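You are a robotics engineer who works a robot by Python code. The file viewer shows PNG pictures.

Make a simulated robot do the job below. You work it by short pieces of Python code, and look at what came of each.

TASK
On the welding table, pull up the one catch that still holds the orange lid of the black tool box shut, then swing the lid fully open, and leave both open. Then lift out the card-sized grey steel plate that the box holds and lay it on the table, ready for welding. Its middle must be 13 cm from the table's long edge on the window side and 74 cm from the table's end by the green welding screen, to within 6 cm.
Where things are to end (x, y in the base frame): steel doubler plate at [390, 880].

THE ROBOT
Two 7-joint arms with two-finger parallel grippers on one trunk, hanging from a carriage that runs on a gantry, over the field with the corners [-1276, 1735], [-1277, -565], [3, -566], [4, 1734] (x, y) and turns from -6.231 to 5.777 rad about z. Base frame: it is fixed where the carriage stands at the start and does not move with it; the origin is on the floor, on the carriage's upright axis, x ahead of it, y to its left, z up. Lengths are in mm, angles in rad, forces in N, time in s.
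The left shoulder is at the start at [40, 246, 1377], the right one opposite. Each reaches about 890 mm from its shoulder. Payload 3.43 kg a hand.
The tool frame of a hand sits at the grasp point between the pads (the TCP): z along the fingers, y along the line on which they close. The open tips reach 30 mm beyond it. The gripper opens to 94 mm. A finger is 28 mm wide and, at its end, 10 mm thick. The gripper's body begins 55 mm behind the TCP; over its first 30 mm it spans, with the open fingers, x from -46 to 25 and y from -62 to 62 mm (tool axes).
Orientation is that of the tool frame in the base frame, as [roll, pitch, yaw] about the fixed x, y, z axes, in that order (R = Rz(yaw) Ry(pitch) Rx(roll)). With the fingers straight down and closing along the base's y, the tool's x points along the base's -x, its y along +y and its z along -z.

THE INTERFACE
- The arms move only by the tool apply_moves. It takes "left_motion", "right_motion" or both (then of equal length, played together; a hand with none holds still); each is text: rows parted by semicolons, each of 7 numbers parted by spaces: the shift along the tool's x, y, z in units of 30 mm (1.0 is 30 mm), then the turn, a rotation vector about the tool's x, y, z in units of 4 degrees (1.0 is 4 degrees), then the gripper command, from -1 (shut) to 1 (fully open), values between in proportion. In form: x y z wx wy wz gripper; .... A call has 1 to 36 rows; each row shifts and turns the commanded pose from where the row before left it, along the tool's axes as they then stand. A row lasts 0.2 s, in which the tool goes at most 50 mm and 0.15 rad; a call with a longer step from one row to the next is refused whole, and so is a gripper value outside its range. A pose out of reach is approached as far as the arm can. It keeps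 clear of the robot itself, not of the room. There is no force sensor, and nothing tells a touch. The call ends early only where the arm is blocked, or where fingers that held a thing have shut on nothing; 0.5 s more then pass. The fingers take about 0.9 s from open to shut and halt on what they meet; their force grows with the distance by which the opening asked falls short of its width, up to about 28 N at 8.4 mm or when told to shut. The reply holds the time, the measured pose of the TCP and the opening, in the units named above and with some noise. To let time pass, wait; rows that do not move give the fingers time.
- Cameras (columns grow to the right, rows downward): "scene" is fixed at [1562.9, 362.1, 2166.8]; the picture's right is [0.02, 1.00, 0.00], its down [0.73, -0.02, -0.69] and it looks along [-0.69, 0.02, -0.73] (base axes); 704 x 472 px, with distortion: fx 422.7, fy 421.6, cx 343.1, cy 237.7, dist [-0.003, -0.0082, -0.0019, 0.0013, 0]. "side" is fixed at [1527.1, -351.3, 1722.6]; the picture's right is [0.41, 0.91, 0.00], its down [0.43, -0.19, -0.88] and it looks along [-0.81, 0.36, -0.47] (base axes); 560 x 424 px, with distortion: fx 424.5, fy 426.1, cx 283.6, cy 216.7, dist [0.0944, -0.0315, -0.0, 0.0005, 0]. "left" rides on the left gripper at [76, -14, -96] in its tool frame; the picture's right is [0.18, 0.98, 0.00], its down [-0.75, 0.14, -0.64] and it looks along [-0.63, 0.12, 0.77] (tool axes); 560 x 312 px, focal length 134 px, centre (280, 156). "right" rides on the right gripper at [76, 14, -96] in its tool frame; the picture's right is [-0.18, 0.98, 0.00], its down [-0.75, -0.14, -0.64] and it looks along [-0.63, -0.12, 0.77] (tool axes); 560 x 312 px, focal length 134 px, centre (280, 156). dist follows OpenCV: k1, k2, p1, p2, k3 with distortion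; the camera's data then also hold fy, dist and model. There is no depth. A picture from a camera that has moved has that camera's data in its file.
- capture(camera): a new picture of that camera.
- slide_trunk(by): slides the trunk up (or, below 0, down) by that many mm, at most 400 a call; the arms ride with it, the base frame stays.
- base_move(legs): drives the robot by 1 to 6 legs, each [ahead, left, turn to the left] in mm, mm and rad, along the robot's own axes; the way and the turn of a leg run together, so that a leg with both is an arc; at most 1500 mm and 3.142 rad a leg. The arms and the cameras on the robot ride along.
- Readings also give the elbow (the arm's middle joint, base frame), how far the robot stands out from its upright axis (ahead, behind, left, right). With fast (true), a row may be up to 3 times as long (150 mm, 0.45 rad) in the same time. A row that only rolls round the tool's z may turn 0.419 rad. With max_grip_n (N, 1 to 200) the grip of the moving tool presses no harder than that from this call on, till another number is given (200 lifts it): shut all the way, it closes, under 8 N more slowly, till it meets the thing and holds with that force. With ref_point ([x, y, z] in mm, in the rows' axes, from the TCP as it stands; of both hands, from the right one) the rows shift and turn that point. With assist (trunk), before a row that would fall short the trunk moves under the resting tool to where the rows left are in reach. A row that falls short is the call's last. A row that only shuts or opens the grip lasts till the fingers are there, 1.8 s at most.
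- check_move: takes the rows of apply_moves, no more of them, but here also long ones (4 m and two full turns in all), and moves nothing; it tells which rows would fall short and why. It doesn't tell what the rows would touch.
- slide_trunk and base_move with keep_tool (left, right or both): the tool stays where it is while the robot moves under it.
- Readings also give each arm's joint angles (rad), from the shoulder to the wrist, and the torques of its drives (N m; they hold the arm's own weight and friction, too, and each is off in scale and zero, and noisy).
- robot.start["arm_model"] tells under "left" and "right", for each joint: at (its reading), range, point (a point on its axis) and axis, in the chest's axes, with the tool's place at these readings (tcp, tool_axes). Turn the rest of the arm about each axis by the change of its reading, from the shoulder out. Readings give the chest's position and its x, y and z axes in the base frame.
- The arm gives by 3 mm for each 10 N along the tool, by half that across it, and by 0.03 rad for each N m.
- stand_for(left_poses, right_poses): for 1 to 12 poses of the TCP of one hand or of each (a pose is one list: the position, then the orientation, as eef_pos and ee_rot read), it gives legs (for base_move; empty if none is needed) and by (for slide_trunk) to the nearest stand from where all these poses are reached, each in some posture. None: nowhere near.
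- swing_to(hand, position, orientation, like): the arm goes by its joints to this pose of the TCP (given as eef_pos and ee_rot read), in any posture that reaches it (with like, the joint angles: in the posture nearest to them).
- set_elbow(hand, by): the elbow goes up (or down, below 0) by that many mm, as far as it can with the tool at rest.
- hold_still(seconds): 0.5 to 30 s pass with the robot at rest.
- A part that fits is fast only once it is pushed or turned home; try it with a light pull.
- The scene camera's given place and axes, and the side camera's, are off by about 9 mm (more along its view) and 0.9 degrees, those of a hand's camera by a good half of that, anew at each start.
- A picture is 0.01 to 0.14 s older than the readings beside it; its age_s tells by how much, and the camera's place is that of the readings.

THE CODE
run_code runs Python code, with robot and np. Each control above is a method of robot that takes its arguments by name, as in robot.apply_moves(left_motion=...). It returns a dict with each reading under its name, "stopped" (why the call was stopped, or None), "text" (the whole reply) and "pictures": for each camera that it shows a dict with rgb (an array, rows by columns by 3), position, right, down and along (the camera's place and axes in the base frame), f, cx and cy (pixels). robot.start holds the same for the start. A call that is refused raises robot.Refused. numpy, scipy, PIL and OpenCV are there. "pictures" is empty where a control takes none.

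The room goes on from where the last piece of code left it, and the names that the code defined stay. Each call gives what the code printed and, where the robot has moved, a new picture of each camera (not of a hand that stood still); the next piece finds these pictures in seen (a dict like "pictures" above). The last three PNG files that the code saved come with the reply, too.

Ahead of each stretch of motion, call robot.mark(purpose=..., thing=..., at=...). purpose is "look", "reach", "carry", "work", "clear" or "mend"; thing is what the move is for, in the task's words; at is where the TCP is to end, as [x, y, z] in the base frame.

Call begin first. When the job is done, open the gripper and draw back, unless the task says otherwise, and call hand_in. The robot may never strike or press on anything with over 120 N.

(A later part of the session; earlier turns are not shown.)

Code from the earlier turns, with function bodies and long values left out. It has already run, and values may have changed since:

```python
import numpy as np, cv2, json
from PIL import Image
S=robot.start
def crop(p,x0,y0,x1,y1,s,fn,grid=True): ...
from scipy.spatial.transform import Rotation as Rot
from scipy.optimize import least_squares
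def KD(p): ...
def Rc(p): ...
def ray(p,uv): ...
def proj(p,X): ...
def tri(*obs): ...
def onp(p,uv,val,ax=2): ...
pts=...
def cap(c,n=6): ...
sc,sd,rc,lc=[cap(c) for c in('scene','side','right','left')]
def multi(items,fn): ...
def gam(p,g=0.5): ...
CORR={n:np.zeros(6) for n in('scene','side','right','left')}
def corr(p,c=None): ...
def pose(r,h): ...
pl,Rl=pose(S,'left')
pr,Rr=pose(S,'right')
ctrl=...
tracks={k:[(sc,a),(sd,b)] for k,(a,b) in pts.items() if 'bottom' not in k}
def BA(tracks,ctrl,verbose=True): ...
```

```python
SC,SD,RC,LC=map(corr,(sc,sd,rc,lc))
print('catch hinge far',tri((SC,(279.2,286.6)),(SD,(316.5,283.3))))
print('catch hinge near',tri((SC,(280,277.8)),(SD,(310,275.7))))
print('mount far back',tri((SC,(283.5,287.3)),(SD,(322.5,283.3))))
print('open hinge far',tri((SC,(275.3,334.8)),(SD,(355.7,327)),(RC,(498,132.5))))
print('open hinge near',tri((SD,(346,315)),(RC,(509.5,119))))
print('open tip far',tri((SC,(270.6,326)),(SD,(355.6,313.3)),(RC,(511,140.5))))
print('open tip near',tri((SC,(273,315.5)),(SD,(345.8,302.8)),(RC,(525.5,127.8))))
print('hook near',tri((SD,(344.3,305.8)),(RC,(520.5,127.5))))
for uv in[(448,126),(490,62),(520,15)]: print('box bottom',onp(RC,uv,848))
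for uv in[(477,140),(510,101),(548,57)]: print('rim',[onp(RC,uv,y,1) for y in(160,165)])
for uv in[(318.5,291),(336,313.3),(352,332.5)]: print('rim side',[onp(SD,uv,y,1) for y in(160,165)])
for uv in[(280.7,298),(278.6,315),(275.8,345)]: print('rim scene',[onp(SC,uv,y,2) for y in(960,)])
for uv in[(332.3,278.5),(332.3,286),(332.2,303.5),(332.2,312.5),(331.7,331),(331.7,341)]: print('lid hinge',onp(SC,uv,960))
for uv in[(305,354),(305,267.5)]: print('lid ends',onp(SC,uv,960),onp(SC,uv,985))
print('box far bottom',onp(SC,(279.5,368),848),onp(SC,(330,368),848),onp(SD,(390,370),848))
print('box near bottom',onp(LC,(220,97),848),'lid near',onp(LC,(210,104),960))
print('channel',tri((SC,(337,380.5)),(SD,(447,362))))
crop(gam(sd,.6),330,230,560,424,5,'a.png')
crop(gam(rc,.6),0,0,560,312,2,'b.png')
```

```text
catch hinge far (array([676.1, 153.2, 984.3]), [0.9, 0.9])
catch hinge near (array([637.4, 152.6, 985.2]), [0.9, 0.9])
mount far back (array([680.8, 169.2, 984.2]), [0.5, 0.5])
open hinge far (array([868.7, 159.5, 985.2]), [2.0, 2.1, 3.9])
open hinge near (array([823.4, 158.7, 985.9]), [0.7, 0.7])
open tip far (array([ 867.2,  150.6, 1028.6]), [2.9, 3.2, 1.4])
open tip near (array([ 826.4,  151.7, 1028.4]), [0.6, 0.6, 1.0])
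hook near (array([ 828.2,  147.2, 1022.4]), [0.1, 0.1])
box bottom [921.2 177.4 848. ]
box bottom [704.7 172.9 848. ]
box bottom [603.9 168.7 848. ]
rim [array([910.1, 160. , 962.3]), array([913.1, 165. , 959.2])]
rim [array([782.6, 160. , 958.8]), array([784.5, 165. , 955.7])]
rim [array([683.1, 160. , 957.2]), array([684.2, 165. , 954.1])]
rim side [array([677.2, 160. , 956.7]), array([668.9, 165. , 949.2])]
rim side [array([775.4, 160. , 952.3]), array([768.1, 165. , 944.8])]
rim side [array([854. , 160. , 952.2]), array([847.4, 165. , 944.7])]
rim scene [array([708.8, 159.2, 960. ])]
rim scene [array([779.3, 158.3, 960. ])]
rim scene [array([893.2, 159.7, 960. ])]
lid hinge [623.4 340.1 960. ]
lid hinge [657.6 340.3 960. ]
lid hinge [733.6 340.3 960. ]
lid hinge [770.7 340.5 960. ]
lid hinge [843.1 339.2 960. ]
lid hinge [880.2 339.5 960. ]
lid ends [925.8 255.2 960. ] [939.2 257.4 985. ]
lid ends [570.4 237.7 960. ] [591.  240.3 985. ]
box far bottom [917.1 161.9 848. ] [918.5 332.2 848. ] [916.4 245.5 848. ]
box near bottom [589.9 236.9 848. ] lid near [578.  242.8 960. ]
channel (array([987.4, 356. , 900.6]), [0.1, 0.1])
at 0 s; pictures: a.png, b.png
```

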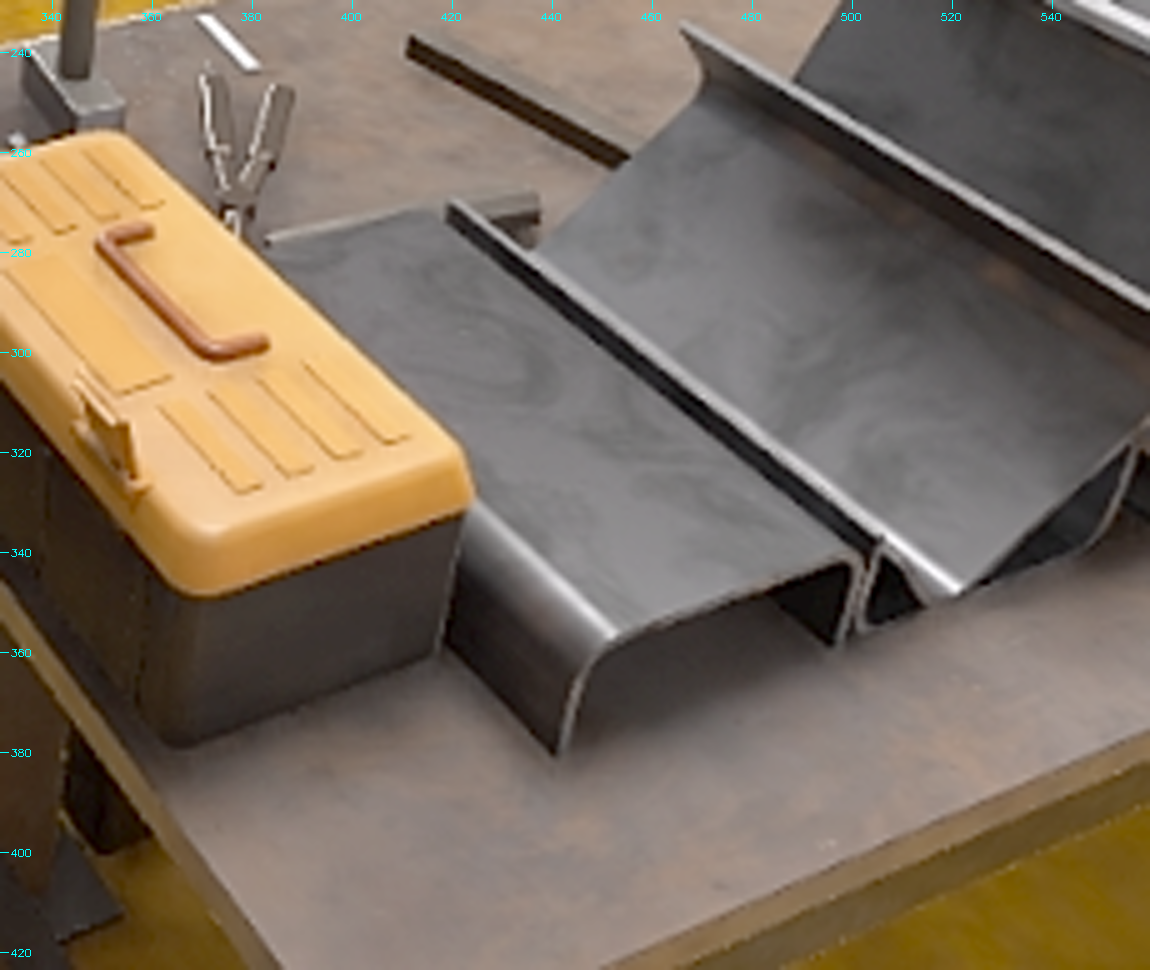

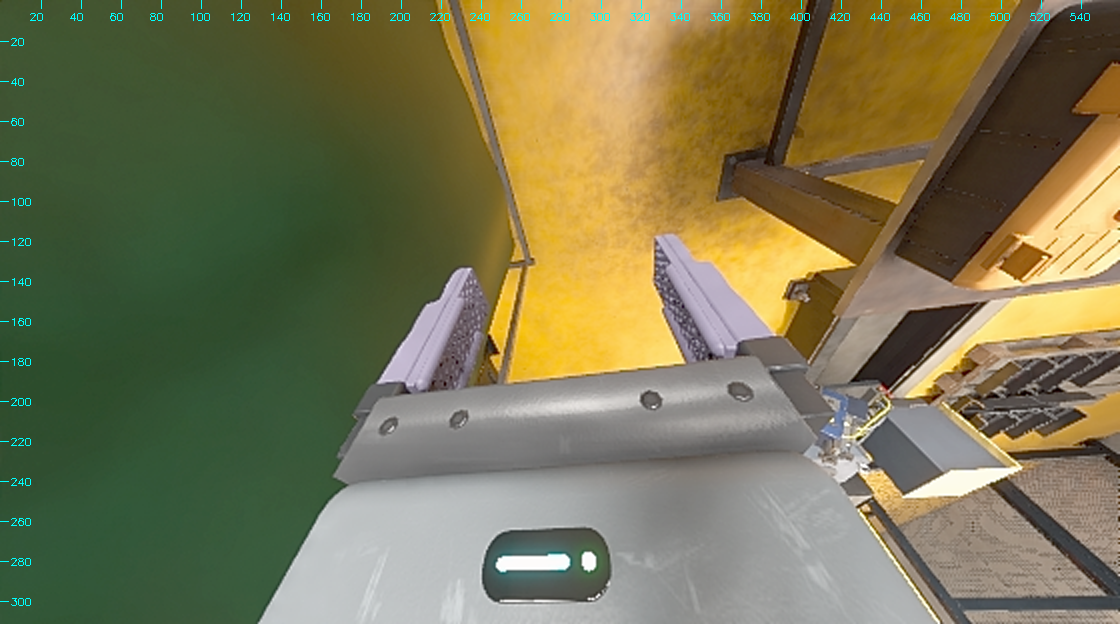

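```python
AM=S['arm_model']
def rv(a,t):
    a=np.array(a,float);a/=np.linalg.norm(a);K=np.array([[0,-a[2],a[1]],[a[2],0,-a[0]],[-a[1],a[0],0]])
    return np.eye(3)+np.sin(t)*K+(1-np.cos(t))*K@K
def fk(h,q,ch):
    m=AM[h];R=ch[1].copy();t=np.array(ch[0],float);ps=[];ax=[]
    for i in range(7):
        p=np.array(m['point'][i]);a=np.array(m['axis'][i]);ps.append(R@p+t);ax.append(R@a)
        Ri=rv(a,q[i]-m['at'][i]);t=t+R@(p-Ri@p);R=R@Ri
    return R@np.array(m['tcp'])+t,R@np.array(m['tool_axes']).T,np.array(ps),np.array(ax)
def ik(h,p,Rt,q0,ch,it=60):
    rg=np.array(AM[h]['range']);q=np.array(q0,float);mid=rg.mean(1);hw=(rg[:,1]-rg[:,0])/2
    for k in range(it):
        t,R,ps,ax=fk(h,q,ch)
        e=np.r_[(p-t)/300,Rot.from_matrix(Rt@R.T).as_rotvec()]
        J=np.vstack([np.cross(ax,t-ps).T/300,ax.T])
        Ji=J.T@np.linalg.inv(J@J.T+1e-3*np.eye(6))
        u=(q-mid)/hw
        dq=Ji@e+((np.eye(7)-Ji@J)@(-0.15*u**5) if k<12 else 0)
        dq*=min(1,0.3/max(np.abs(dq).max(),1e-9))
        q=np.clip(q+dq,rg[:,0]+.02,rg[:,1]-.02)
        if k>=12 and np.linalg.norm(e)<1e-3: break
    return q,np.linalg.norm(e),np.min(np.minimum(q-rg[:,0],rg[:,1]-q)),ps
def Rh(a): # hand pitch a deg: 0 = pointing +y, 90 = down; camera side up / +y
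    a=np.radians(a);z=np.array([0,np.cos(a),-np.sin(a)]);y=np.array([1.,0,0]);return np.c_[np.cross(y,z),y,z]
def Rx(d): return rv([-1,0,0],np.radians(d))
CH=np.array([657,156,983.]);LH=np.array([657,338,957.]);PV=np.array([657,154,942.])
def hp(c,l,a,dep=21):
    P_=CH+Rx(c)@(PV-CH);P_=LH+Rx(l)@(P_-LH);R=Rh(a);return P_-R[:,2]*dep,R
def interp(A,B,n):
    w=Rot.from_matrix(B[1]@A[1].T).as_rotvec()
    return [(A[0]+(B[0]-A[0])*s,Rot.from_rotvec(w*s).as_matrix()@A[1]) for s in np.linspace(0,1,n+1)[1:]]
print(Rx(90)@[0,0,-1])
print('screen',onp(SC,(180,240),20),onp(SC,(100,468),60),tri((SC,(177,238)),(SD,(48,356))))
print('keeper',onp(RC,(492,115.7),160,1),onp(RC,(481.5,127.5),160,1))
work=[hp(0,0,-10,90)]+[hp(c,0,c-10) for c in range(0,121,20)]+[hp(165,l,110) for l in range(0,121,20)]
import time;t0=time.time()
for yaw in(0.5,0.75,1.0):
  for by in(-100,0,100):
    for dz in(-100,-200):
        ch=(np.array([0,by,1377.6+dz]),rv([0,0,1],yaw));q=np.array(S['right_joint angles'])
        t,R,_,_=fk('right',q,ch);E=[];M=[];el=[]
        for p_,R_ in interp((t,R),work[0],8)+work:
            q,e,m,ps=ik('right',p_,R_,q,ch,30);E.append(e);M.append(m);el.append(ps[3])
        print(yaw,by,dz,'start',t.round(),'err',np.round(max(E[:8]),3),np.round(max(E[8:]),3),'margin',np.round(M[8::3],2))
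print(time.time()-t0)
```

```text
[ 0.00000000e+00 -1.00000000e+00 -1.11022302e-16]
screen [-461.8 -747.9   20. ] [1013.4 -734.6   60. ] (array([-417.8, -738. ,   75.8]), [8.3, 8.3])
keeper [829.6 160.  949.5] [870.3 160.  948.9]
0.5 -100 -100 start [ 769. -201. 1143.] err 1.539 1.515 margin [0.32 0.02 0.02 0.02 0.02]
0.5 -100 -200 start [ 769. -201. 1043.] err 1.462 1.083 margin [0.02 0.02 0.02 0.02 0.02]
0.5 0 -100 start [ 769. -101. 1143.] err 1.515 0.768 margin [0.02 0.06 0.02 0.02 0.02]
0.5 0 -200 start [ 769. -101. 1043.] err 1.441 1.309 margin [0.02 0.02 0.02 0.02 0.02]
0.5 100 -100 start [ 7.690e+02 -1.000e+00  1.143e+03] err 1.741 3.612 margin [0.02 0.02 0.02 0.02 0.02]
0.5 100 -200 start [ 7.690e+02 -1.000e+00  1.043e+03] err 1.646 3.576 margin [0.02 0.02 0.02 0.02 0.02]
0.75 -100 -100 start [ 770.   -7. 1143.] err 1.394 0.763 margin [0.02 0.07 0.02 0.02 0.02]
0.75 -100 -200 start [ 770.   -7. 1043.] err 1.275 1.14 margin [0.02 0.05 0.16 0.02 0.02]
0.75 0 -100 start [ 770.   93. 1143.] err 1.363 3.66 margin [0.02 0.02 0.02 0.02 0.02]
0.75 0 -200 start [ 770.   93. 1043.] err 1.242 1.232 margin [0.02 0.02 0.18 0.02 0.02]
0.75 100 -100 start [ 770.  193. 1143.] err 1.236 3.64 margin [0.02 0.02 0.02 0.02 0.02]
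0.75 100 -200 start [ 770.  193. 1043.] err 1.084 0.599 margin [0.02 0.02 0.21 0.16 0.02]
1.0 -100 -100 start [ 723.  180. 1143.] err 1.345 3.769 margin [0.02 0.02 0.02 0.02 0.02]
1.0 -100 -200 start [ 723.  180. 1043.] err 1.091 0.826 margin [0.02 0.02 0.28 0.02 0.02]
1.0 0 -100 start [ 723.  280. 1143.] err 1.052 0.597 margin [0.02 0.03 0.36 0.24 0.02]
1.0 0 -200 start [ 723.  280. 1043.] err 0.856 0.589 margin [0.15 0.23 0.3  0.3  0.02]
1.0 100 -100 start [ 723.  380. 1143.] err 0.78 0.467 margin [0.02 0.32 0.47 0.2  0.02]
1.0 100 -200 start [ 723.  380. 1043.] err 0.665 0.462 margin [0.02 0.23 0.39 0.21 0.02]
2.5663981437683105
at 0 s; pictures: none, as the robot has not moved
```

```python
rng=np.random.default_rng(0)
def track(h,path,q,ch,it=30):
    Q=[];E=[];M=[];L=[]
    for p_,R_ in path:
        q,e,m,ps=ik(h,p_,R_,q,ch,it);Q.append(q);E.append(e);M.append(m);L.append(ps[3])
    return np.array(Q),np.array(E),np.array(M),np.array(L)
def CHs(by,dz,yaw,bx=0): return (np.array([bx,by,1377.6+dz]),rv([0,0,1],yaw))
np.set_printoptions(precision=2,suppress=True,linewidth=170)
ch=CHs(0,-200,1.0);q=np.array(S['right_joint angles']);t,R,_,_=fk('right',q,ch)
Q,E,M,L=track('right',interp((t,R),work[0],8)+work,q,ch);print(np.c_[Q,E,L])
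```

```text
[[   2.07    0.44    2.55    0.78    1.25    1.19   -2.32    0.3   512.33   45.16 1297.91]
 [   2.18    0.64    2.55    0.96    1.14    1.3    -2.25    0.64  534.75  -23.94 1305.88]
 [   2.28    0.85    2.55    1.12    1.07    1.31   -2.14    0.8   548.46  -94.82 1293.99]
 [   2.44    1.09    2.55    1.31    0.8     1.29   -2.2     0.86  548.41 -172.53 1268.4 ]
 [   2.95    1.49    2.55    1.46   -0.33    1.26   -2.83    0.82  528.78 -259.84 1180.8 ]
 [   2.95    1.6     2.55    1.42    0.53    1.16   -2.1     0.3   524.16 -265.14 1145.48]
 [   2.93    1.64    2.48    1.43    1.04    0.91   -1.67    0.    520.52 -268.45 1132.19]
 [   2.81    1.63    2.38    1.52    1.3     0.61   -1.47    0.    516.31 -274.93 1130.01]
 [   2.81    1.63    2.38    1.52    1.3     0.6    -1.47    0.    516.34 -274.89 1130.03]
 [   2.94    1.68    2.46    1.61    1.      0.58   -1.62    0.    516.99 -269.78 1117.14]
 [   2.72    1.25    2.45    1.78    1.01    0.36   -1.52    0.    536.06 -227.56 1247.65]
 [   2.55    0.79    2.34    1.87    1.07    0.21   -1.31    0.    520.82 -118.58 1351.11]
 [   2.43    0.39    2.22    1.9     1.09    0.21   -1.07    0.    471.04   -1.79 1395.67]
 [   2.32    0.09    2.12    1.85    1.08    0.34   -0.82    0.    414.36   86.72 1393.69]
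 [   2.22   -0.1     2.07    1.73    1.05    0.57   -0.62    0.    373.28  140.65 1370.67]
 [   2.11   -0.2     2.06    1.56    1.04    0.86   -0.44    0.    356.13  171.31 1339.7 ]
 [   2.14   -0.18    2.1     1.47    1.08    0.94   -0.34    0.    358.49  165.37 1347.46]
 [   2.26   -0.1     2.23    1.29    1.14    1.16   -0.18    0.    369.8   135.85 1378.97]
 [   2.33    0.05    2.55    1.06    0.98    1.48   -0.09    0.02  400.62  101.42 1391.88]
 [   2.31    0.04    2.55    0.89    0.32    1.67   -0.54    0.4   400.07  109.13 1384.85]
 [   1.88    0.11    2.55    0.05   -0.08    1.99   -0.84    0.35  414.36  161.9  1291.89]
 [   1.83    0.05    2.55    0.05   -0.01    1.99   -0.71    0.48  407.    170.91 1282.26]
 [   1.77    0.01    2.55    0.05   -0.01    1.97   -0.63    0.59  399.53  182.58 1261.95]]
at 0 s; pictures: none, as the robot has not moved
```

```python
qseed=Q[12].copy()
work=[hp(0,0,-10,90)]+[hp(c,0,c-10) for c in range(0,121,20)]+[hp(165,l,110-l/6) for l in range(0,121,20)]
res=[]
for yaw in(0.7,0.9,1.1,1.3,1.5):
  for by in(0,100,200,300):
    for dz in(0,-100,-200,-300):
        ch=CHs(by,dz,yaw)
        Q1,E1,M1,L1=track('right',work[4::-1],qseed,ch);Q2,E2,M2,L2=track('right',work[5:],Q1[0],ch)
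        E=np.r_[E1[::-1],E2];M=np.r_[M1[::-1],M2]
        res.append((round(E.max(),2),-round(M.min(),2),yaw,by,dz,M))
res.sort(key=lambda r:r[:2])
for r in res[:14]: print(*r)
```

```text
0.34 -0.02 0.7 200 -100 [0.02 0.02 0.02 0.02 0.2  0.35 0.31 0.1  0.07 0.07 0.09 0.14 0.14 0.02 0.02]
0.39 -0.02 0.7 200 0 [0.02 0.02 0.02 0.02 0.08 0.31 0.32 0.12 0.09 0.06 0.06 0.07 0.11 0.18 0.02]
0.4 -0.02 1.3 0 -100 [0.02 0.02 0.02 0.17 0.34 0.49 0.56 0.47 0.44 0.42 0.41 0.37 0.31 0.11 0.02]
0.42 -0.02 1.1 100 -100 [0.02 0.02 0.07 0.24 0.35 0.48 0.55 0.35 0.31 0.28 0.28 0.32 0.31 0.24 0.16]
0.56 -0.02 0.9 100 -100 [0.06 0.02 0.13 0.05 0.27 0.39 0.34 0.17 0.15 0.15 0.19 0.26 0.08 0.02 0.02]
0.63 -0.02 0.9 200 -200 [0.02 0.02 0.02 0.17 0.27 0.38 0.44 0.23 0.19 0.19 0.22 0.29 0.18 0.05 0.03]
0.69 -0.02 1.1 0 -200 [0.02 0.15 0.19 0.24 0.31 0.39 0.37 0.26 0.27 0.32 0.28 0.02 0.02 0.02 0.02]
0.71 -0.02 0.7 200 -200 [0.02 0.02 0.02 0.16 0.27 0.34 0.29 0.09 0.07 0.11 0.19 0.06 0.02 0.02 0.02]
0.72 -0.02 1.1 0 -300 [0.02 0.02 0.08 0.16 0.25 0.31 0.35 0.28 0.31 0.31 0.02 0.02 0.02 0.02 0.02]
0.75 -0.02 0.7 300 -300 [0.02 0.02 0.02 0.12 0.2  0.3  0.38 0.2  0.17 0.23 0.32 0.04 0.02 0.02 0.02]
0.75 -0.02 1.1 0 -100 [0.1  0.05 0.2  0.17 0.32 0.42 0.42 0.28 0.27 0.28 0.33 0.23 0.02 0.02 0.02]
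0.76 -0.02 1.1 0 0 [0.02 0.02 0.02 0.02 0.11 0.31 0.44 0.31 0.29 0.28 0.3  0.29 0.15 0.02 0.02]
0.77 -0.02 0.7 300 0 [0.02 0.02 0.02 0.02 0.05 0.3  0.45 0.27 0.21 0.16 0.12 0.1  0.09 0.09 0.1 ]
0.77 -0.02 1.1 100 -200 [0.02 0.02 0.02 0.13 0.26 0.38 0.47 0.3  0.27 0.27 0.32 0.33 0.15 0.02 0.02]
at 0 s; pictures: none, as the robot has not moved
```

```python
from scipy.optimize import minimize
def ik(h,p,Rt,q0,ch,it=40):
    rg=np.array(AM[h]['range']);lo,hi=rg[:,0]+.01,rg[:,1]-.01;q=np.clip(np.array(q0,float),lo,hi)
    for k in range(it):
        t,R,ps,ax=fk(h,q,ch)
        e=np.r_[(p-t)/300,Rot.from_matrix(Rt@R.T).as_rotvec()]
        J=np.vstack([np.cross(ax,t-ps).T/300,ax.T])
        a=np.exp(-(q-lo)/.15);b=np.exp(-(hi-q)/.15);w=2e-5
        g=w*(b-a)/.15;H=w*(a+b)/.15**2+2e-4+0.05*min(1,e@e)
        free=np.ones(7,bool)
        for _ in range(3):
            dq=np.zeros(7);Jf=J[:,free]
            dq[free]=np.linalg.solve(Jf.T@Jf+np.diag(H[free]),Jf.T@e-g[free])
            bad=free&(((q<=lo+1e-6)&(dq<0))|((q>=hi-1e-6)&(dq>0)))
            if not bad.any():break
            free&=~bad
        dq*=min(1,0.25/max(np.abs(dq).max(),1e-9));q=np.clip(q+dq,lo,hi)
        if np.abs(dq).max()<4e-3:break
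    return q,np.linalg.norm(e),np.min(np.minimum(q-rg[:,0],rg[:,1]-q)),ps
work=[hp(0,0,0,80)]+[hp(c,0,c) for c in range(0,121,20)]+[hp(165,l,110-l/6) for l in range(0,121,20)]
res=[];t0=time.time()
for yaw in(0.5,0.7,0.9,1.1,1.3):
  for by in(-100,0,100,200):
    for dz in(-100,-200,-300):
        ch=CHs(by,dz,yaw)
        Q1,E1,M1,L1=track('right',work[4::-1],qseed,ch);Q2,E2,M2,L2=track('right',work[5:],Q1[0],ch)
        E=np.r_[E1[::-1],E2];M=np.r_[M1[::-1],M2];M=np.where(E>.01,-E,M)
        res.append((-round(M.min(),2),yaw,by,dz,M))
res.sort(key=lambda r:r[:1])
for r in res[:22]: print(*r)
print(time.time()-t0)
```

```text
-0.01 0.9 200 -100 [0.01 0.17 0.32 0.38 0.42 0.44 0.45 0.26 0.3  0.26 0.24 0.24 0.25 0.23 0.22]
0.06 1.1 100 -100 [-0.06  0.05  0.19  0.38  0.5   0.48  0.47  0.34  0.37  0.34  0.33  0.35  0.29  0.22  0.17]
0.12 0.9 100 -100 [ 0.14  0.06 -0.07  0.15  0.29  0.37  0.29  0.17  0.21  0.2   0.22  0.23  0.09 -0.11 -0.12]
0.13 1.3 0 -100 [-0.13  0.01  0.11  0.33  0.49  0.53  0.5   0.47  0.49  0.45  0.46  0.39  0.28  0.12 -0.05]
0.14 0.7 200 -100 [ 0.01 -0.06 -0.14  0.09  0.25  0.35  0.24  0.12  0.15  0.14  0.13  0.16  0.14  0.01 -0.06]
0.14 0.7 200 -200 [ 0.09  0.01  0.01  0.21  0.33  0.38  0.23  0.1   0.15  0.15  0.2   0.07 -0.05 -0.09 -0.14]
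0.16 0.9 200 -200 [-0.16 -0.01  0.14  0.3   0.42  0.54  0.37  0.23  0.28  0.25  0.25  0.3   0.17  0.07  0.06]
0.19 0.9 100 -200 [ 0.11  0.14  0.23  0.33  0.41  0.42  0.27  0.16  0.2   0.22  0.26  0.03 -0.1  -0.16 -0.19]
0.19 1.1 0 -100 [ 0.2   0.14  0.22  0.22  0.33  0.4   0.39  0.29  0.31  0.32  0.33  0.21 -0.04 -0.13 -0.19]
0.21 0.7 200 -300 [ 0.08  0.05  0.2   0.29  0.35  0.41  0.23  0.09  0.15  0.24  0.01 -0.13 -0.19 -0.21 -0.2 ]
0.22 1.1 100 -200 [-0.22 -0.08  0.09  0.26  0.41  0.53  0.41  0.28  0.32  0.31  0.34  0.32  0.15  0.01 -0.04]
0.25 1.1 0 -200 [ 0.01  0.19  0.28  0.37  0.44  0.47  0.35  0.26  0.3   0.33  0.25 -0.02 -0.14 -0.2  -0.25]
0.26 0.9 200 -300 [-0.26 -0.11  0.04  0.15  0.28  0.41  0.31  0.17  0.24  0.26  0.31  0.06 -0.09 -0.13 -0.12]
0.27 0.9 100 -300 [ 0.01  0.12  0.19  0.26  0.35  0.41  0.26  0.14  0.21  0.3   0.01 -0.14 -0.22 -0.26 -0.27]
0.27 1.3 -100 -100 [ 0.08  0.21  0.29  0.31  0.38  0.43  0.44  0.43  0.43  0.42  0.32  0.11 -0.11 -0.2  -0.27]
0.28 1.3 0 -200 [-0.28 -0.14  0.04  0.24  0.4   0.53  0.49  0.39  0.42  0.42  0.47  0.32  0.1  -0.07 -0.12]
0.31 0.7 100 -200 [-0.23 -0.31 -0.04  0.14  0.25  0.29  0.14  0.05  0.1   0.16  0.01 -0.11 -0.19 -0.27 -0.27]
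0.31 1.1 100 -300 [-0.31 -0.17  0.01  0.15  0.28  0.41  0.35  0.22  0.27  0.32  0.3   0.08 -0.09 -0.13 -0.15]
0.31 1.3 -100 -200 [-0.04  0.09  0.23  0.36  0.48  0.52  0.47  0.44  0.44  0.39  0.21 -0.05 -0.17 -0.25 -0.31]
0.32 0.5 200 -300 [-0.23 -0.29 -0.06  0.09  0.19  0.24  0.15  0.01  0.11  0.01 -0.12 -0.22 -0.29 -0.32 -0.32]
0.32 1.1 0 -300 [-0.06  0.06  0.17  0.25  0.34  0.43  0.32  0.26  0.32  0.29  0.01 -0.15 -0.25 -0.29 -0.32]
0.35 0.9 0 -200 [ 0.07 -0.24  0.01  0.19  0.29  0.32  0.22  0.17  0.21  0.2  -0.05 -0.17 -0.26 -0.33 -0.35]
3.09564208984375
at 0 s; pictures: none, as the robot has not moved
```

```python
work=[hp(0,0,-8,75)]+[hp(c,0,c-8) for c in range(0,121,20)]+[hp(165,l,110-l/4) for l in range(0,121,20)]
res=[];t0=time.time()
for yaw in(0.85,0.9,0.95,1.0,1.05,1.1,1.2):
  for by in(0,40,80,120,160):
    for dz in(-75,-110,-150,-190):
        ch=CHs(by,dz,yaw)
        Q1,E1,M1,L1=track('right',work[4::-1],qseed,ch);Q2,E2,M2,L2=track('right',work[5:],Q1[0],ch)
        E=np.r_[E1[::-1],E2];M=np.r_[M1[::-1],M2];M=np.where(E>.01,-E,M)
        res.append((-round(M.min(),2),yaw,by,dz,M,np.c_[np.r_[Q1[::-1],Q2],np.r_[L1[::-1],L2]]))
res.sort(key=lambda r:r[:1])
for r in res[:16]: print(*r[:5])
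print(res[0][5])
r=res[0];ch=CHs(r[2],r[3],r[1])
for h in('left','right'): 
    t,R,ps,_=fk(h,S[h+'_joint angles'],ch);print(h,t,ps[3])
def p6(pR): return [float(v) for v in np.r_[pR[0],Rot.from_matrix(pR[1]).as_euler('xyz')]]
print(robot.stand_for(right_poses=[p6(work[i]) for i in(0,1,3,5,7,8,10,12,14)])['text'])
```

```text
-0.1 1.0 80 -110 [0.1  0.11 0.24 0.28 0.35 0.4  0.42 0.27 0.27 0.26 0.28 0.28 0.21 0.16 0.14]
-0.08 0.85 160 -150 [0.1  0.08 0.2  0.27 0.36 0.4  0.4  0.22 0.21 0.21 0.23 0.25 0.17 0.13 0.15]
-0.08 0.95 120 -110 [0.08 0.11 0.24 0.29 0.35 0.4  0.42 0.26 0.25 0.25 0.26 0.29 0.23 0.2  0.21]
-0.08 1.1 40 -75 [0.08 0.13 0.27 0.31 0.33 0.39 0.43 0.34 0.33 0.32 0.34 0.32 0.26 0.21 0.16]
-0.07 0.9 120 -150 [0.13 0.09 0.2  0.27 0.36 0.4  0.39 0.22 0.21 0.22 0.25 0.23 0.14 0.08 0.07]
-0.07 1.0 80 -75 [0.1  0.07 0.21 0.23 0.28 0.37 0.41 0.28 0.27 0.26 0.27 0.3  0.24 0.21 0.21]
-0.05 0.9 120 -110 [0.1  0.05 0.17 0.18 0.3  0.37 0.4  0.22 0.22 0.22 0.23 0.26 0.2  0.16 0.17]
-0.05 1.05 80 -75 [0.05 0.13 0.27 0.32 0.34 0.39 0.43 0.33 0.32 0.3  0.31 0.33 0.27 0.24 0.25]
-0.04 0.95 120 -75 [0.04 0.06 0.21 0.24 0.29 0.37 0.41 0.27 0.26 0.25 0.25 0.27 0.25 0.23 0.25]
-0.03 0.85 160 -110 [0.06 0.03 0.17 0.18 0.3  0.38 0.4  0.22 0.21 0.21 0.21 0.24 0.21 0.18 0.21]
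-0.03 0.9 160 -110 [0.03 0.1  0.24 0.29 0.36 0.41 0.43 0.26 0.25 0.24 0.24 0.26 0.24 0.21 0.23]
-0.03 1.1 40 -110 [0.03 0.17 0.28 0.38 0.4  0.43 0.44 0.33 0.33 0.32 0.34 0.3  0.22 0.16 0.08]
-0.02 0.85 160 -190 [0.02 0.13 0.25 0.34 0.41 0.44 0.38 0.21 0.2  0.21 0.25 0.21 0.09 0.03 0.07]
-0.02 1.0 80 -150 [0.03 0.17 0.29 0.37 0.42 0.44 0.43 0.26 0.26 0.27 0.29 0.25 0.15 0.07 0.02]
-0.02 1.2 0 -75 [0.02 0.15 0.27 0.39 0.39 0.41 0.45 0.41 0.4  0.39 0.4  0.34 0.27 0.2  0.06]
-0.01 0.85 120 -110 [0.04 0.01 0.11 0.07 0.25 0.35 0.35 0.19 0.18 0.19 0.21 0.23 0.16 0.1  0.02]
[[   2.77    1.9     2.44    1.2     1.36    0.84   -1.37  479.98 -209.7  1139.4 ]
 [   2.85    1.86    2.42    1.33    1.17    0.78   -1.53  490.97 -200.69 1148.69]
 [   2.71    1.47    2.33    1.58    1.06    0.53   -1.6   527.68 -181.88 1269.7 ]
 [   2.55    1.08    2.28    1.77    0.99    0.34   -1.53  540.57 -106.03 1372.66]
 [   2.34    0.64    2.22    1.87    1.02    0.2    -1.32  523.03   26.12 1432.25]
 [   2.24    0.3     2.17    1.91    0.92    0.24   -1.1   473.89  128.84 1451.22]
 [   2.14    0.04    2.15    1.87    0.82    0.41   -0.89  420.21  205.14 1437.05]
 [   2.04   -0.13    2.16    1.76    0.7     0.67   -0.74  381.41  250.94 1406.87]
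 [   2.09   -0.14    2.18    1.73    0.73    0.72   -0.7   374.28  246.68 1421.9 ]
 [   2.24   -0.14    2.19    1.69    0.8     0.82   -0.65  361.28  225.75 1462.85]
 [   2.31   -0.12    2.22    1.56    0.93    0.89   -0.48  357.93  210.9  1482.21]
 [   2.31   -0.08    2.28    1.37    1.07    0.92   -0.25  369.54  205.5  1480.64]
 [   2.23   -0.03    2.35    1.14    1.17    0.9    -0.03  391.57  210.12 1458.9 ]
 [   2.09    0.02    2.4     0.88    1.24    0.84    0.17  416.77  221.71 1416.94]
 [   1.92    0.07    2.42    0.61    1.26    0.74    0.31  440.19  230.64 1360.16]]
left [-135.69  712.91 1205.12] [-314.52  473.79 1485.56]
right [ 723.35  360.22 1133.27] [ 452.66  181.39 1426.77]
legs: [[0.0, 225.0, 0.0], [0.0, 0.0, 1.047]]
by: -200.0
at 0 s; pictures: scene, side
```

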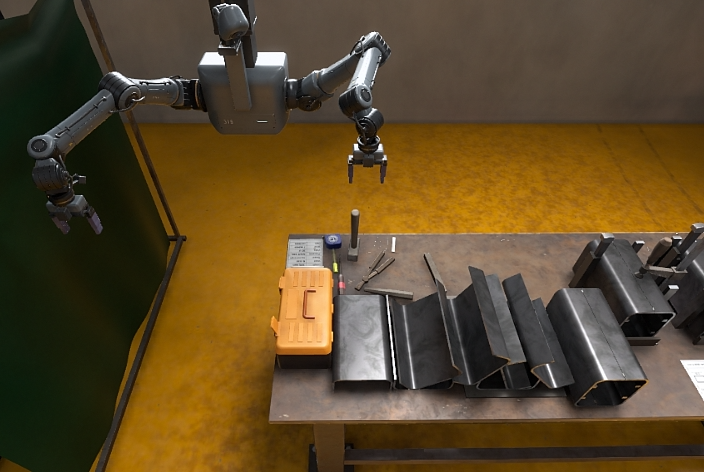

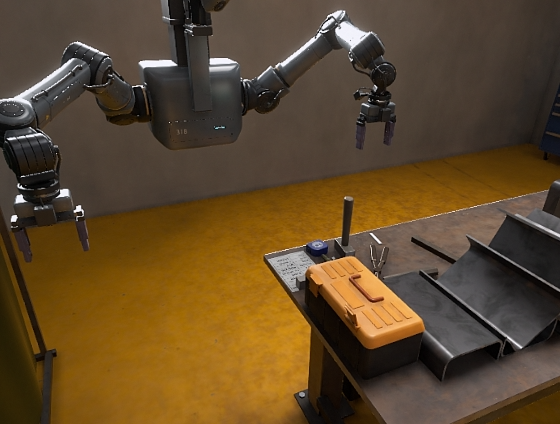

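```python
QPRE=res[0][5][0,:7].copy()
q=np.array(S['right_joint angles']);t,R,_,_=fk('right',q,CHs(80,0,0.55));ok=True
for yaw in np.linspace(.55,1.0,6):
    q,e,m,ps=ik('right',t,R,q,CHs(80,0,yaw));print(yaw.round(2),q,round(e,3),round(m,2),ps[3]);ok&=e<.02
def show(r):
    global last
    last=r
    for k in('stopped','time','right_eef_pos','right_ee_rot','right_opening','right_joint angles','right_joint torques','right_elbow','robot x, y, heading','chest position'): print(k,r.get(k))
robot.mark(purpose='reach',thing='closed catch of the tool box',at=[657,133,942])
r=robot.base_move(legs=[[0,80,0],[0,0,0.555]]);show(r)
if ok:
    r=robot.base_move(legs=[[0,0,1.0-r['robot x, y, heading'][2]]],keep_tool='right');show(r)
```

```text
0.55 [ 2.05  0.19  2.4   0.81  1.21  0.96 -2.54] 0.0 0.17 [ 464.61  -23.49 1509.33]
0.64 [ 2.11  0.19  2.26  0.99  1.19  0.86 -2.64] 0.0 0.27 [ 466.26    9.81 1527.98]
0.73 [ 2.14  0.22  2.14  1.12  1.19  0.8  -2.72] 0.0 0.28 [ 470.22   38.31 1539.49]
0.82 [ 2.17  0.25  2.02  1.22  1.19  0.75 -2.79] 0.0 0.22 [ 475.76   63.95 1546.84]
0.91 [ 2.18  0.31  1.9   1.3   1.22  0.7  -2.84] 0.0 0.16 [ 483.41   88.82 1548.88]
1.0 [ 2.18  0.37  1.79  1.35  1.25  0.65 -2.89] 0.0 0.12 [ 492.25  112.21 1548.  ]
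stopped None
time 2.7
right_eef_pos [772.7, 21.7, 1243.3]
right_ee_rot [-3.141, 0.0, -2.585]
right_opening 93.7
right_joint angles [2.152, 0.187, 2.559, 0.977, 0.859, 1.054, -2.838]
right_joint torques [25.57, -4.23, -0.51, -7.96, 0.07, -0.31, 0.06]
right_elbow [453.3, -26.4, 1537.8]
robot x, y, heading [-1.6, 78.9, 0.554]
chest position [-0.3, 79.0, 1376.7]
stopped None
time 6.9
right_eef_pos [774.5, 21.0, 1244.4]
right_ee_rot [-3.141, 0.003, -2.584]
right_opening 93.7
right_joint angles [2.314, 0.375, 1.915, 1.415, 1.014, 0.766, -3.018]
right_joint torques [16.59, -9.55, -2.41, -6.83, -0.07, -0.27, 0.0]
right_elbow [483.4, 94.0, 1575.0]
robot x, y, heading [2.0, 77.1, 1.004]
chest position [-0.3, 79.1, 1376.3]
at 7 s; pictures: scene, right, left, side
```

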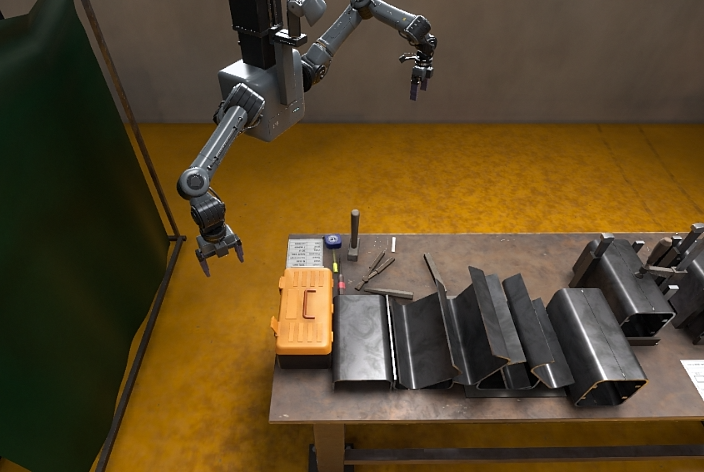

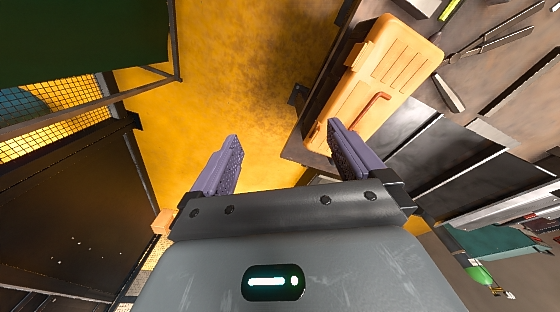

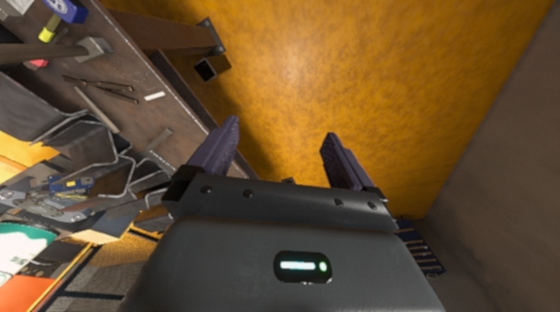

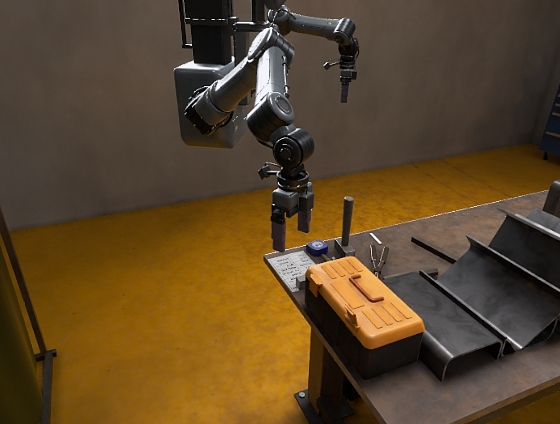

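```python
def cap(c,n=4):
    ims=[];ps=[]
    for i in range(n):
        p=robot.capture(camera=c)['pictures'][c]; ims.append(p['rgb'].astype(float));ps.append(p)
    p=dict(p); p['rgb']=np.mean(ims,0).round().astype(np.uint8);p['name']=c
    for k in('position','right','down','along'): p[k]=np.mean([a[k] for a in ps],0)
    return p
rc1,sc1,sd1,lc1=cap('right'),cap('scene'),cap('side'),cap('left');r1=last
r=robot.slide_trunk(by=-110);show(r)
def rows(start,path,grips):
    out=[];p0,R0=start
    if np.isscalar(grips):grips=[grips]*len(path)
    for (p,R),g in zip(path,grips):
        d=R0.T@(p-p0)/30;w=np.degrees(Rot.from_matrix(R0.T@R).as_rotvec())/4
        out.append(' '.join('%.4f'%v for v in[*d,*w,g]));p0,R0=p,R
    return '; '.join(out)
def G(mm): return float(np.clip(mm/94*2-1,-1,1))
def chest(r): return (np.array(r['chest position']),np.array(r['chest axes']).T)
cur=pose(last,'right');pre=hp(0,0,-5,70)
print(pre[0])
path=interp(cur,pre,22)
Q,E,M,L=track('right',path,last['right_joint angles'],chest(last));print(np.c_[Q,E,M])
print(robot.check_move(right_motion=rows(cur,path,G(66)))['text'])
crop(gam(rc1,.7),290,0,460,175,6,'a.png')
```

```text
stopped None
time 8.8
right_eef_pos [775.1, 22.3, 1134.6]
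right_ee_rot [-3.141, 0.003, -2.584]
right_opening 93.7
right_joint angles [2.316, 0.375, 1.916, 1.414, 1.012, 0.77, -3.018]
right_joint torques [15.71, -9.26, -3.48, -6.9, -0.15, -0.29, 0.06]
right_elbow [478.9, 94.8, 1464.7]
robot x, y, heading [2.0, 77.2, 1.004]
chest position [-0.5, 79.1, 1266.5]
[657.    84.27 935.9 ]
[[ 2.26  0.44  1.89  1.31  1.2   0.78 -2.82  0.    0.18]
 [ 2.32  0.52  1.99  1.28  1.17  0.88 -2.74  0.    0.26]
 [ 2.38  0.6   2.07  1.26  1.13  0.97 -2.68  0.    0.33]
 [ 2.42  0.69  2.15  1.23  1.1   1.06 -2.61  0.    0.37]
 [ 2.46  0.77  2.23  1.21  1.08  1.13 -2.53  0.    0.34]
 [ 2.5   0.86  2.29  1.2   1.05  1.19 -2.46  0.    0.27]
 [ 2.54  0.94  2.35  1.19  1.02  1.24 -2.39  0.    0.21]
 [ 2.58  1.03  2.4   1.18  0.98  1.28 -2.34  0.    0.16]
 [ 2.63  1.1   2.44  1.19  0.91  1.31 -2.32  0.    0.13]
 [ 2.69  1.18  2.45  1.2   0.86  1.33 -2.28  0.    0.11]
 [ 2.75  1.25  2.45  1.21  0.84  1.34 -2.23  0.    0.11]
 [ 2.79  1.33  2.44  1.2   0.88  1.33 -2.12  0.    0.12]
 [ 2.81  1.4   2.44  1.18  0.96  1.31 -2.    0.    0.13]
 [ 2.82  1.46  2.43  1.17  1.05  1.29 -1.87  0.    0.13]
 [ 2.83  1.52  2.43  1.16  1.12  1.24 -1.76  0.    0.14]
 [ 2.82  1.58  2.42  1.15  1.19  1.19 -1.66  0.    0.14]
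 [ 2.81  1.62  2.42  1.16  1.24  1.13 -1.59  0.    0.15]
 [ 2.8   1.66  2.41  1.17  1.27  1.06 -1.53  0.    0.16]
 [ 2.79  1.7   2.41  1.19  1.3   0.99 -1.49  0.    0.16]
 [ 2.77  1.74  2.4   1.22  1.31  0.92 -1.46  0.    0.15]
 [ 2.76  1.78  2.4   1.24  1.33  0.84 -1.43  0.    0.14]
 [ 2.74  1.81  2.4   1.27  1.33  0.77 -1.41  0.    0.13]]
every row is in reach
at 9 s; pictures: scene, right, left, side, a.png
```

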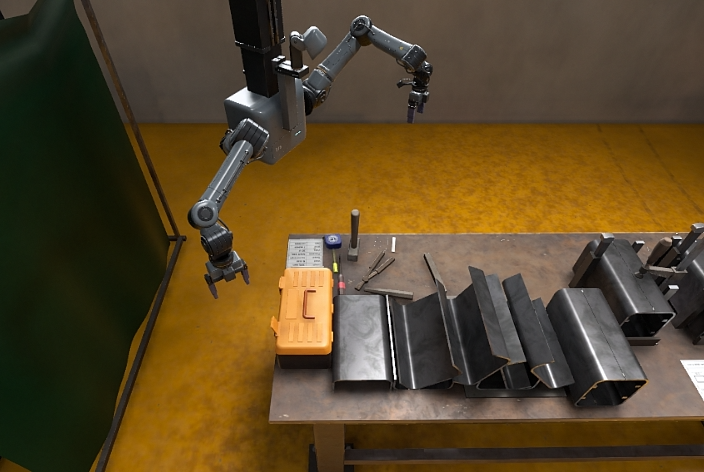

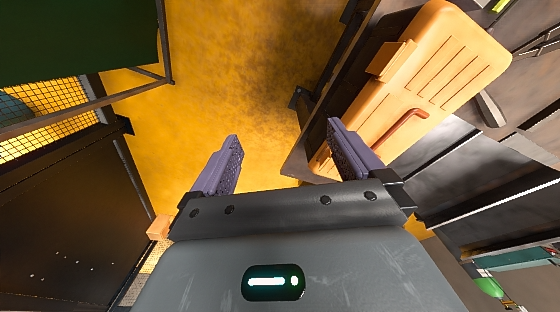

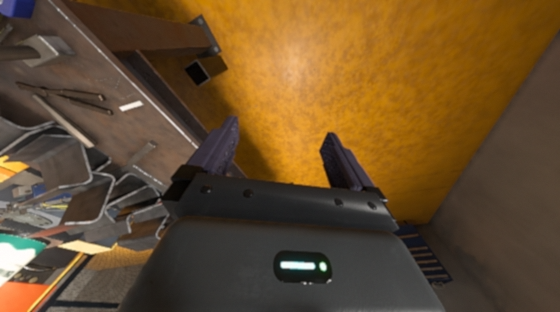

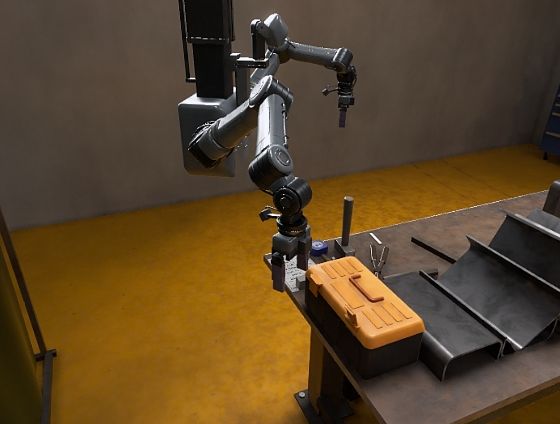

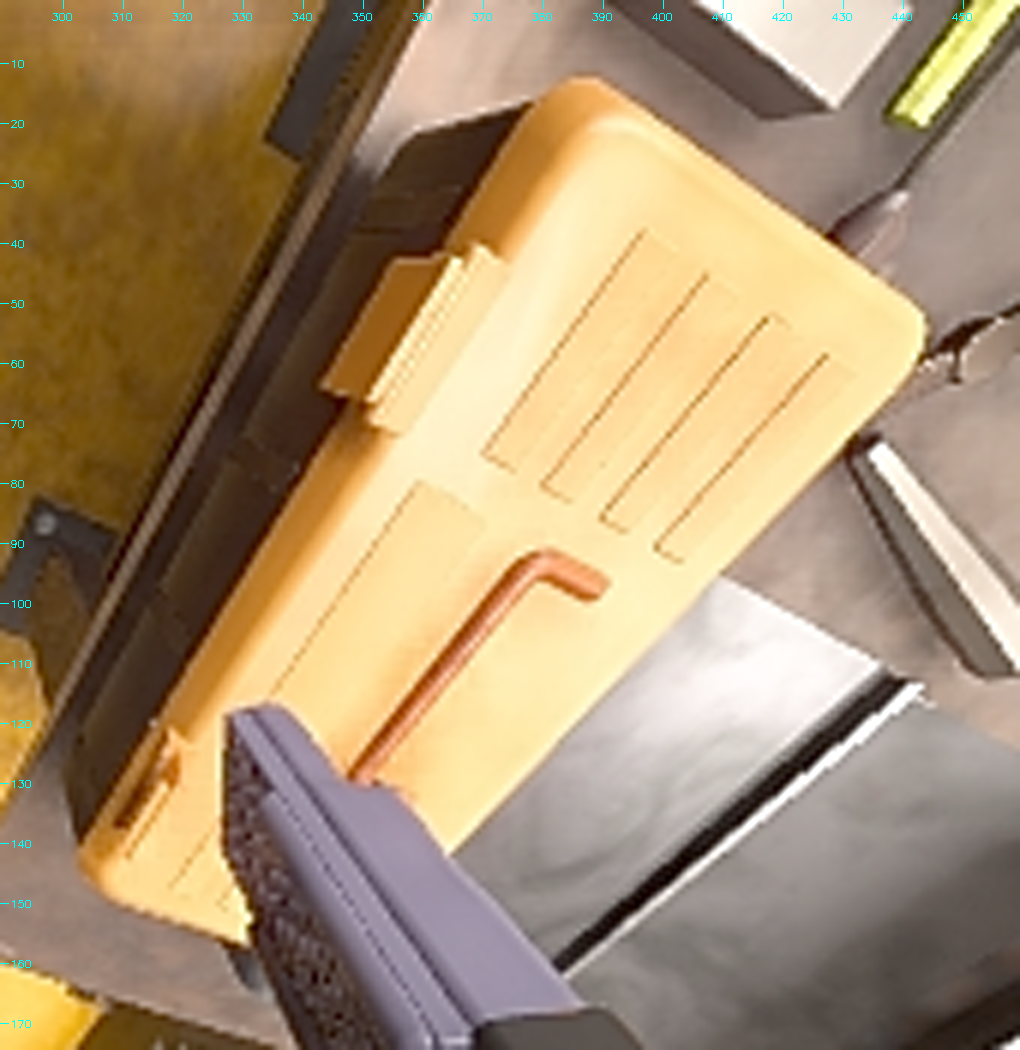

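```python
rc2,sc2,sd2=cap('right'),cap('scene'),cap('side');r2=last
HP=np.array([[x,y,30] for x in(-14,14) for y in(-57,57)]+[[x,y,-55] for x in(-46,25) for y in(-62,62)]+[[100,14,-80]])
ymax=max((p+HP@R.T)[:,1].max() for p,R in path);print(ymax)
assert ymax<130
def go(path,g,**k):
    global cmd
    r=robot.apply_moves(right_motion=rows(cmd,path,g),**k);cmd=path[-1];show(r)
    m=pose(r,'right');print('err',m[0]-cmd[0],np.degrees(Rot.from_matrix(m[1]@cmd[1].T).as_rotvec()))
    if r['stopped']: print(r['text'])
    return r
cmd=cur
r=go(path,G(66))
rc3,sc3,sd3=cap('right'),cap('scene'),cap('side');r3=last
crop(gam(rc2,.7),340,0,520,170,6,'a.png')
crop(gam(rc3,.7),190,20,390,190,6,'b.png')
multi([(gam(sd3,.6),265,255,335,320,10),(gam(sc3,.6),235,260,300,320,10)],'c.png')
```

```text
120.6453780771298
stopped None
time 13.7
right_eef_pos [655.4, 85.4, 935.5]
right_ee_rot [0.013, -1.482, -1.586]
right_opening 65.9
right_joint angles [2.745, 1.813, 2.395, 1.281, 1.33, 0.768, -1.426]
right_joint torques [4.99, -15.89, 5.78, -1.13, 1.25, -0.45, 0.04]
right_elbow [490.7, -208.5, 1162.0]
robot x, y, heading [2.0, 77.1, 1.004]
chest position [-0.4, 79.0, 1267.0]
err [-1.6   1.13 -0.4 ] [ 0.09 -0.07 -0.13]
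at 14 s; pictures: scene, right, side, a.png, b.png, c.png
```

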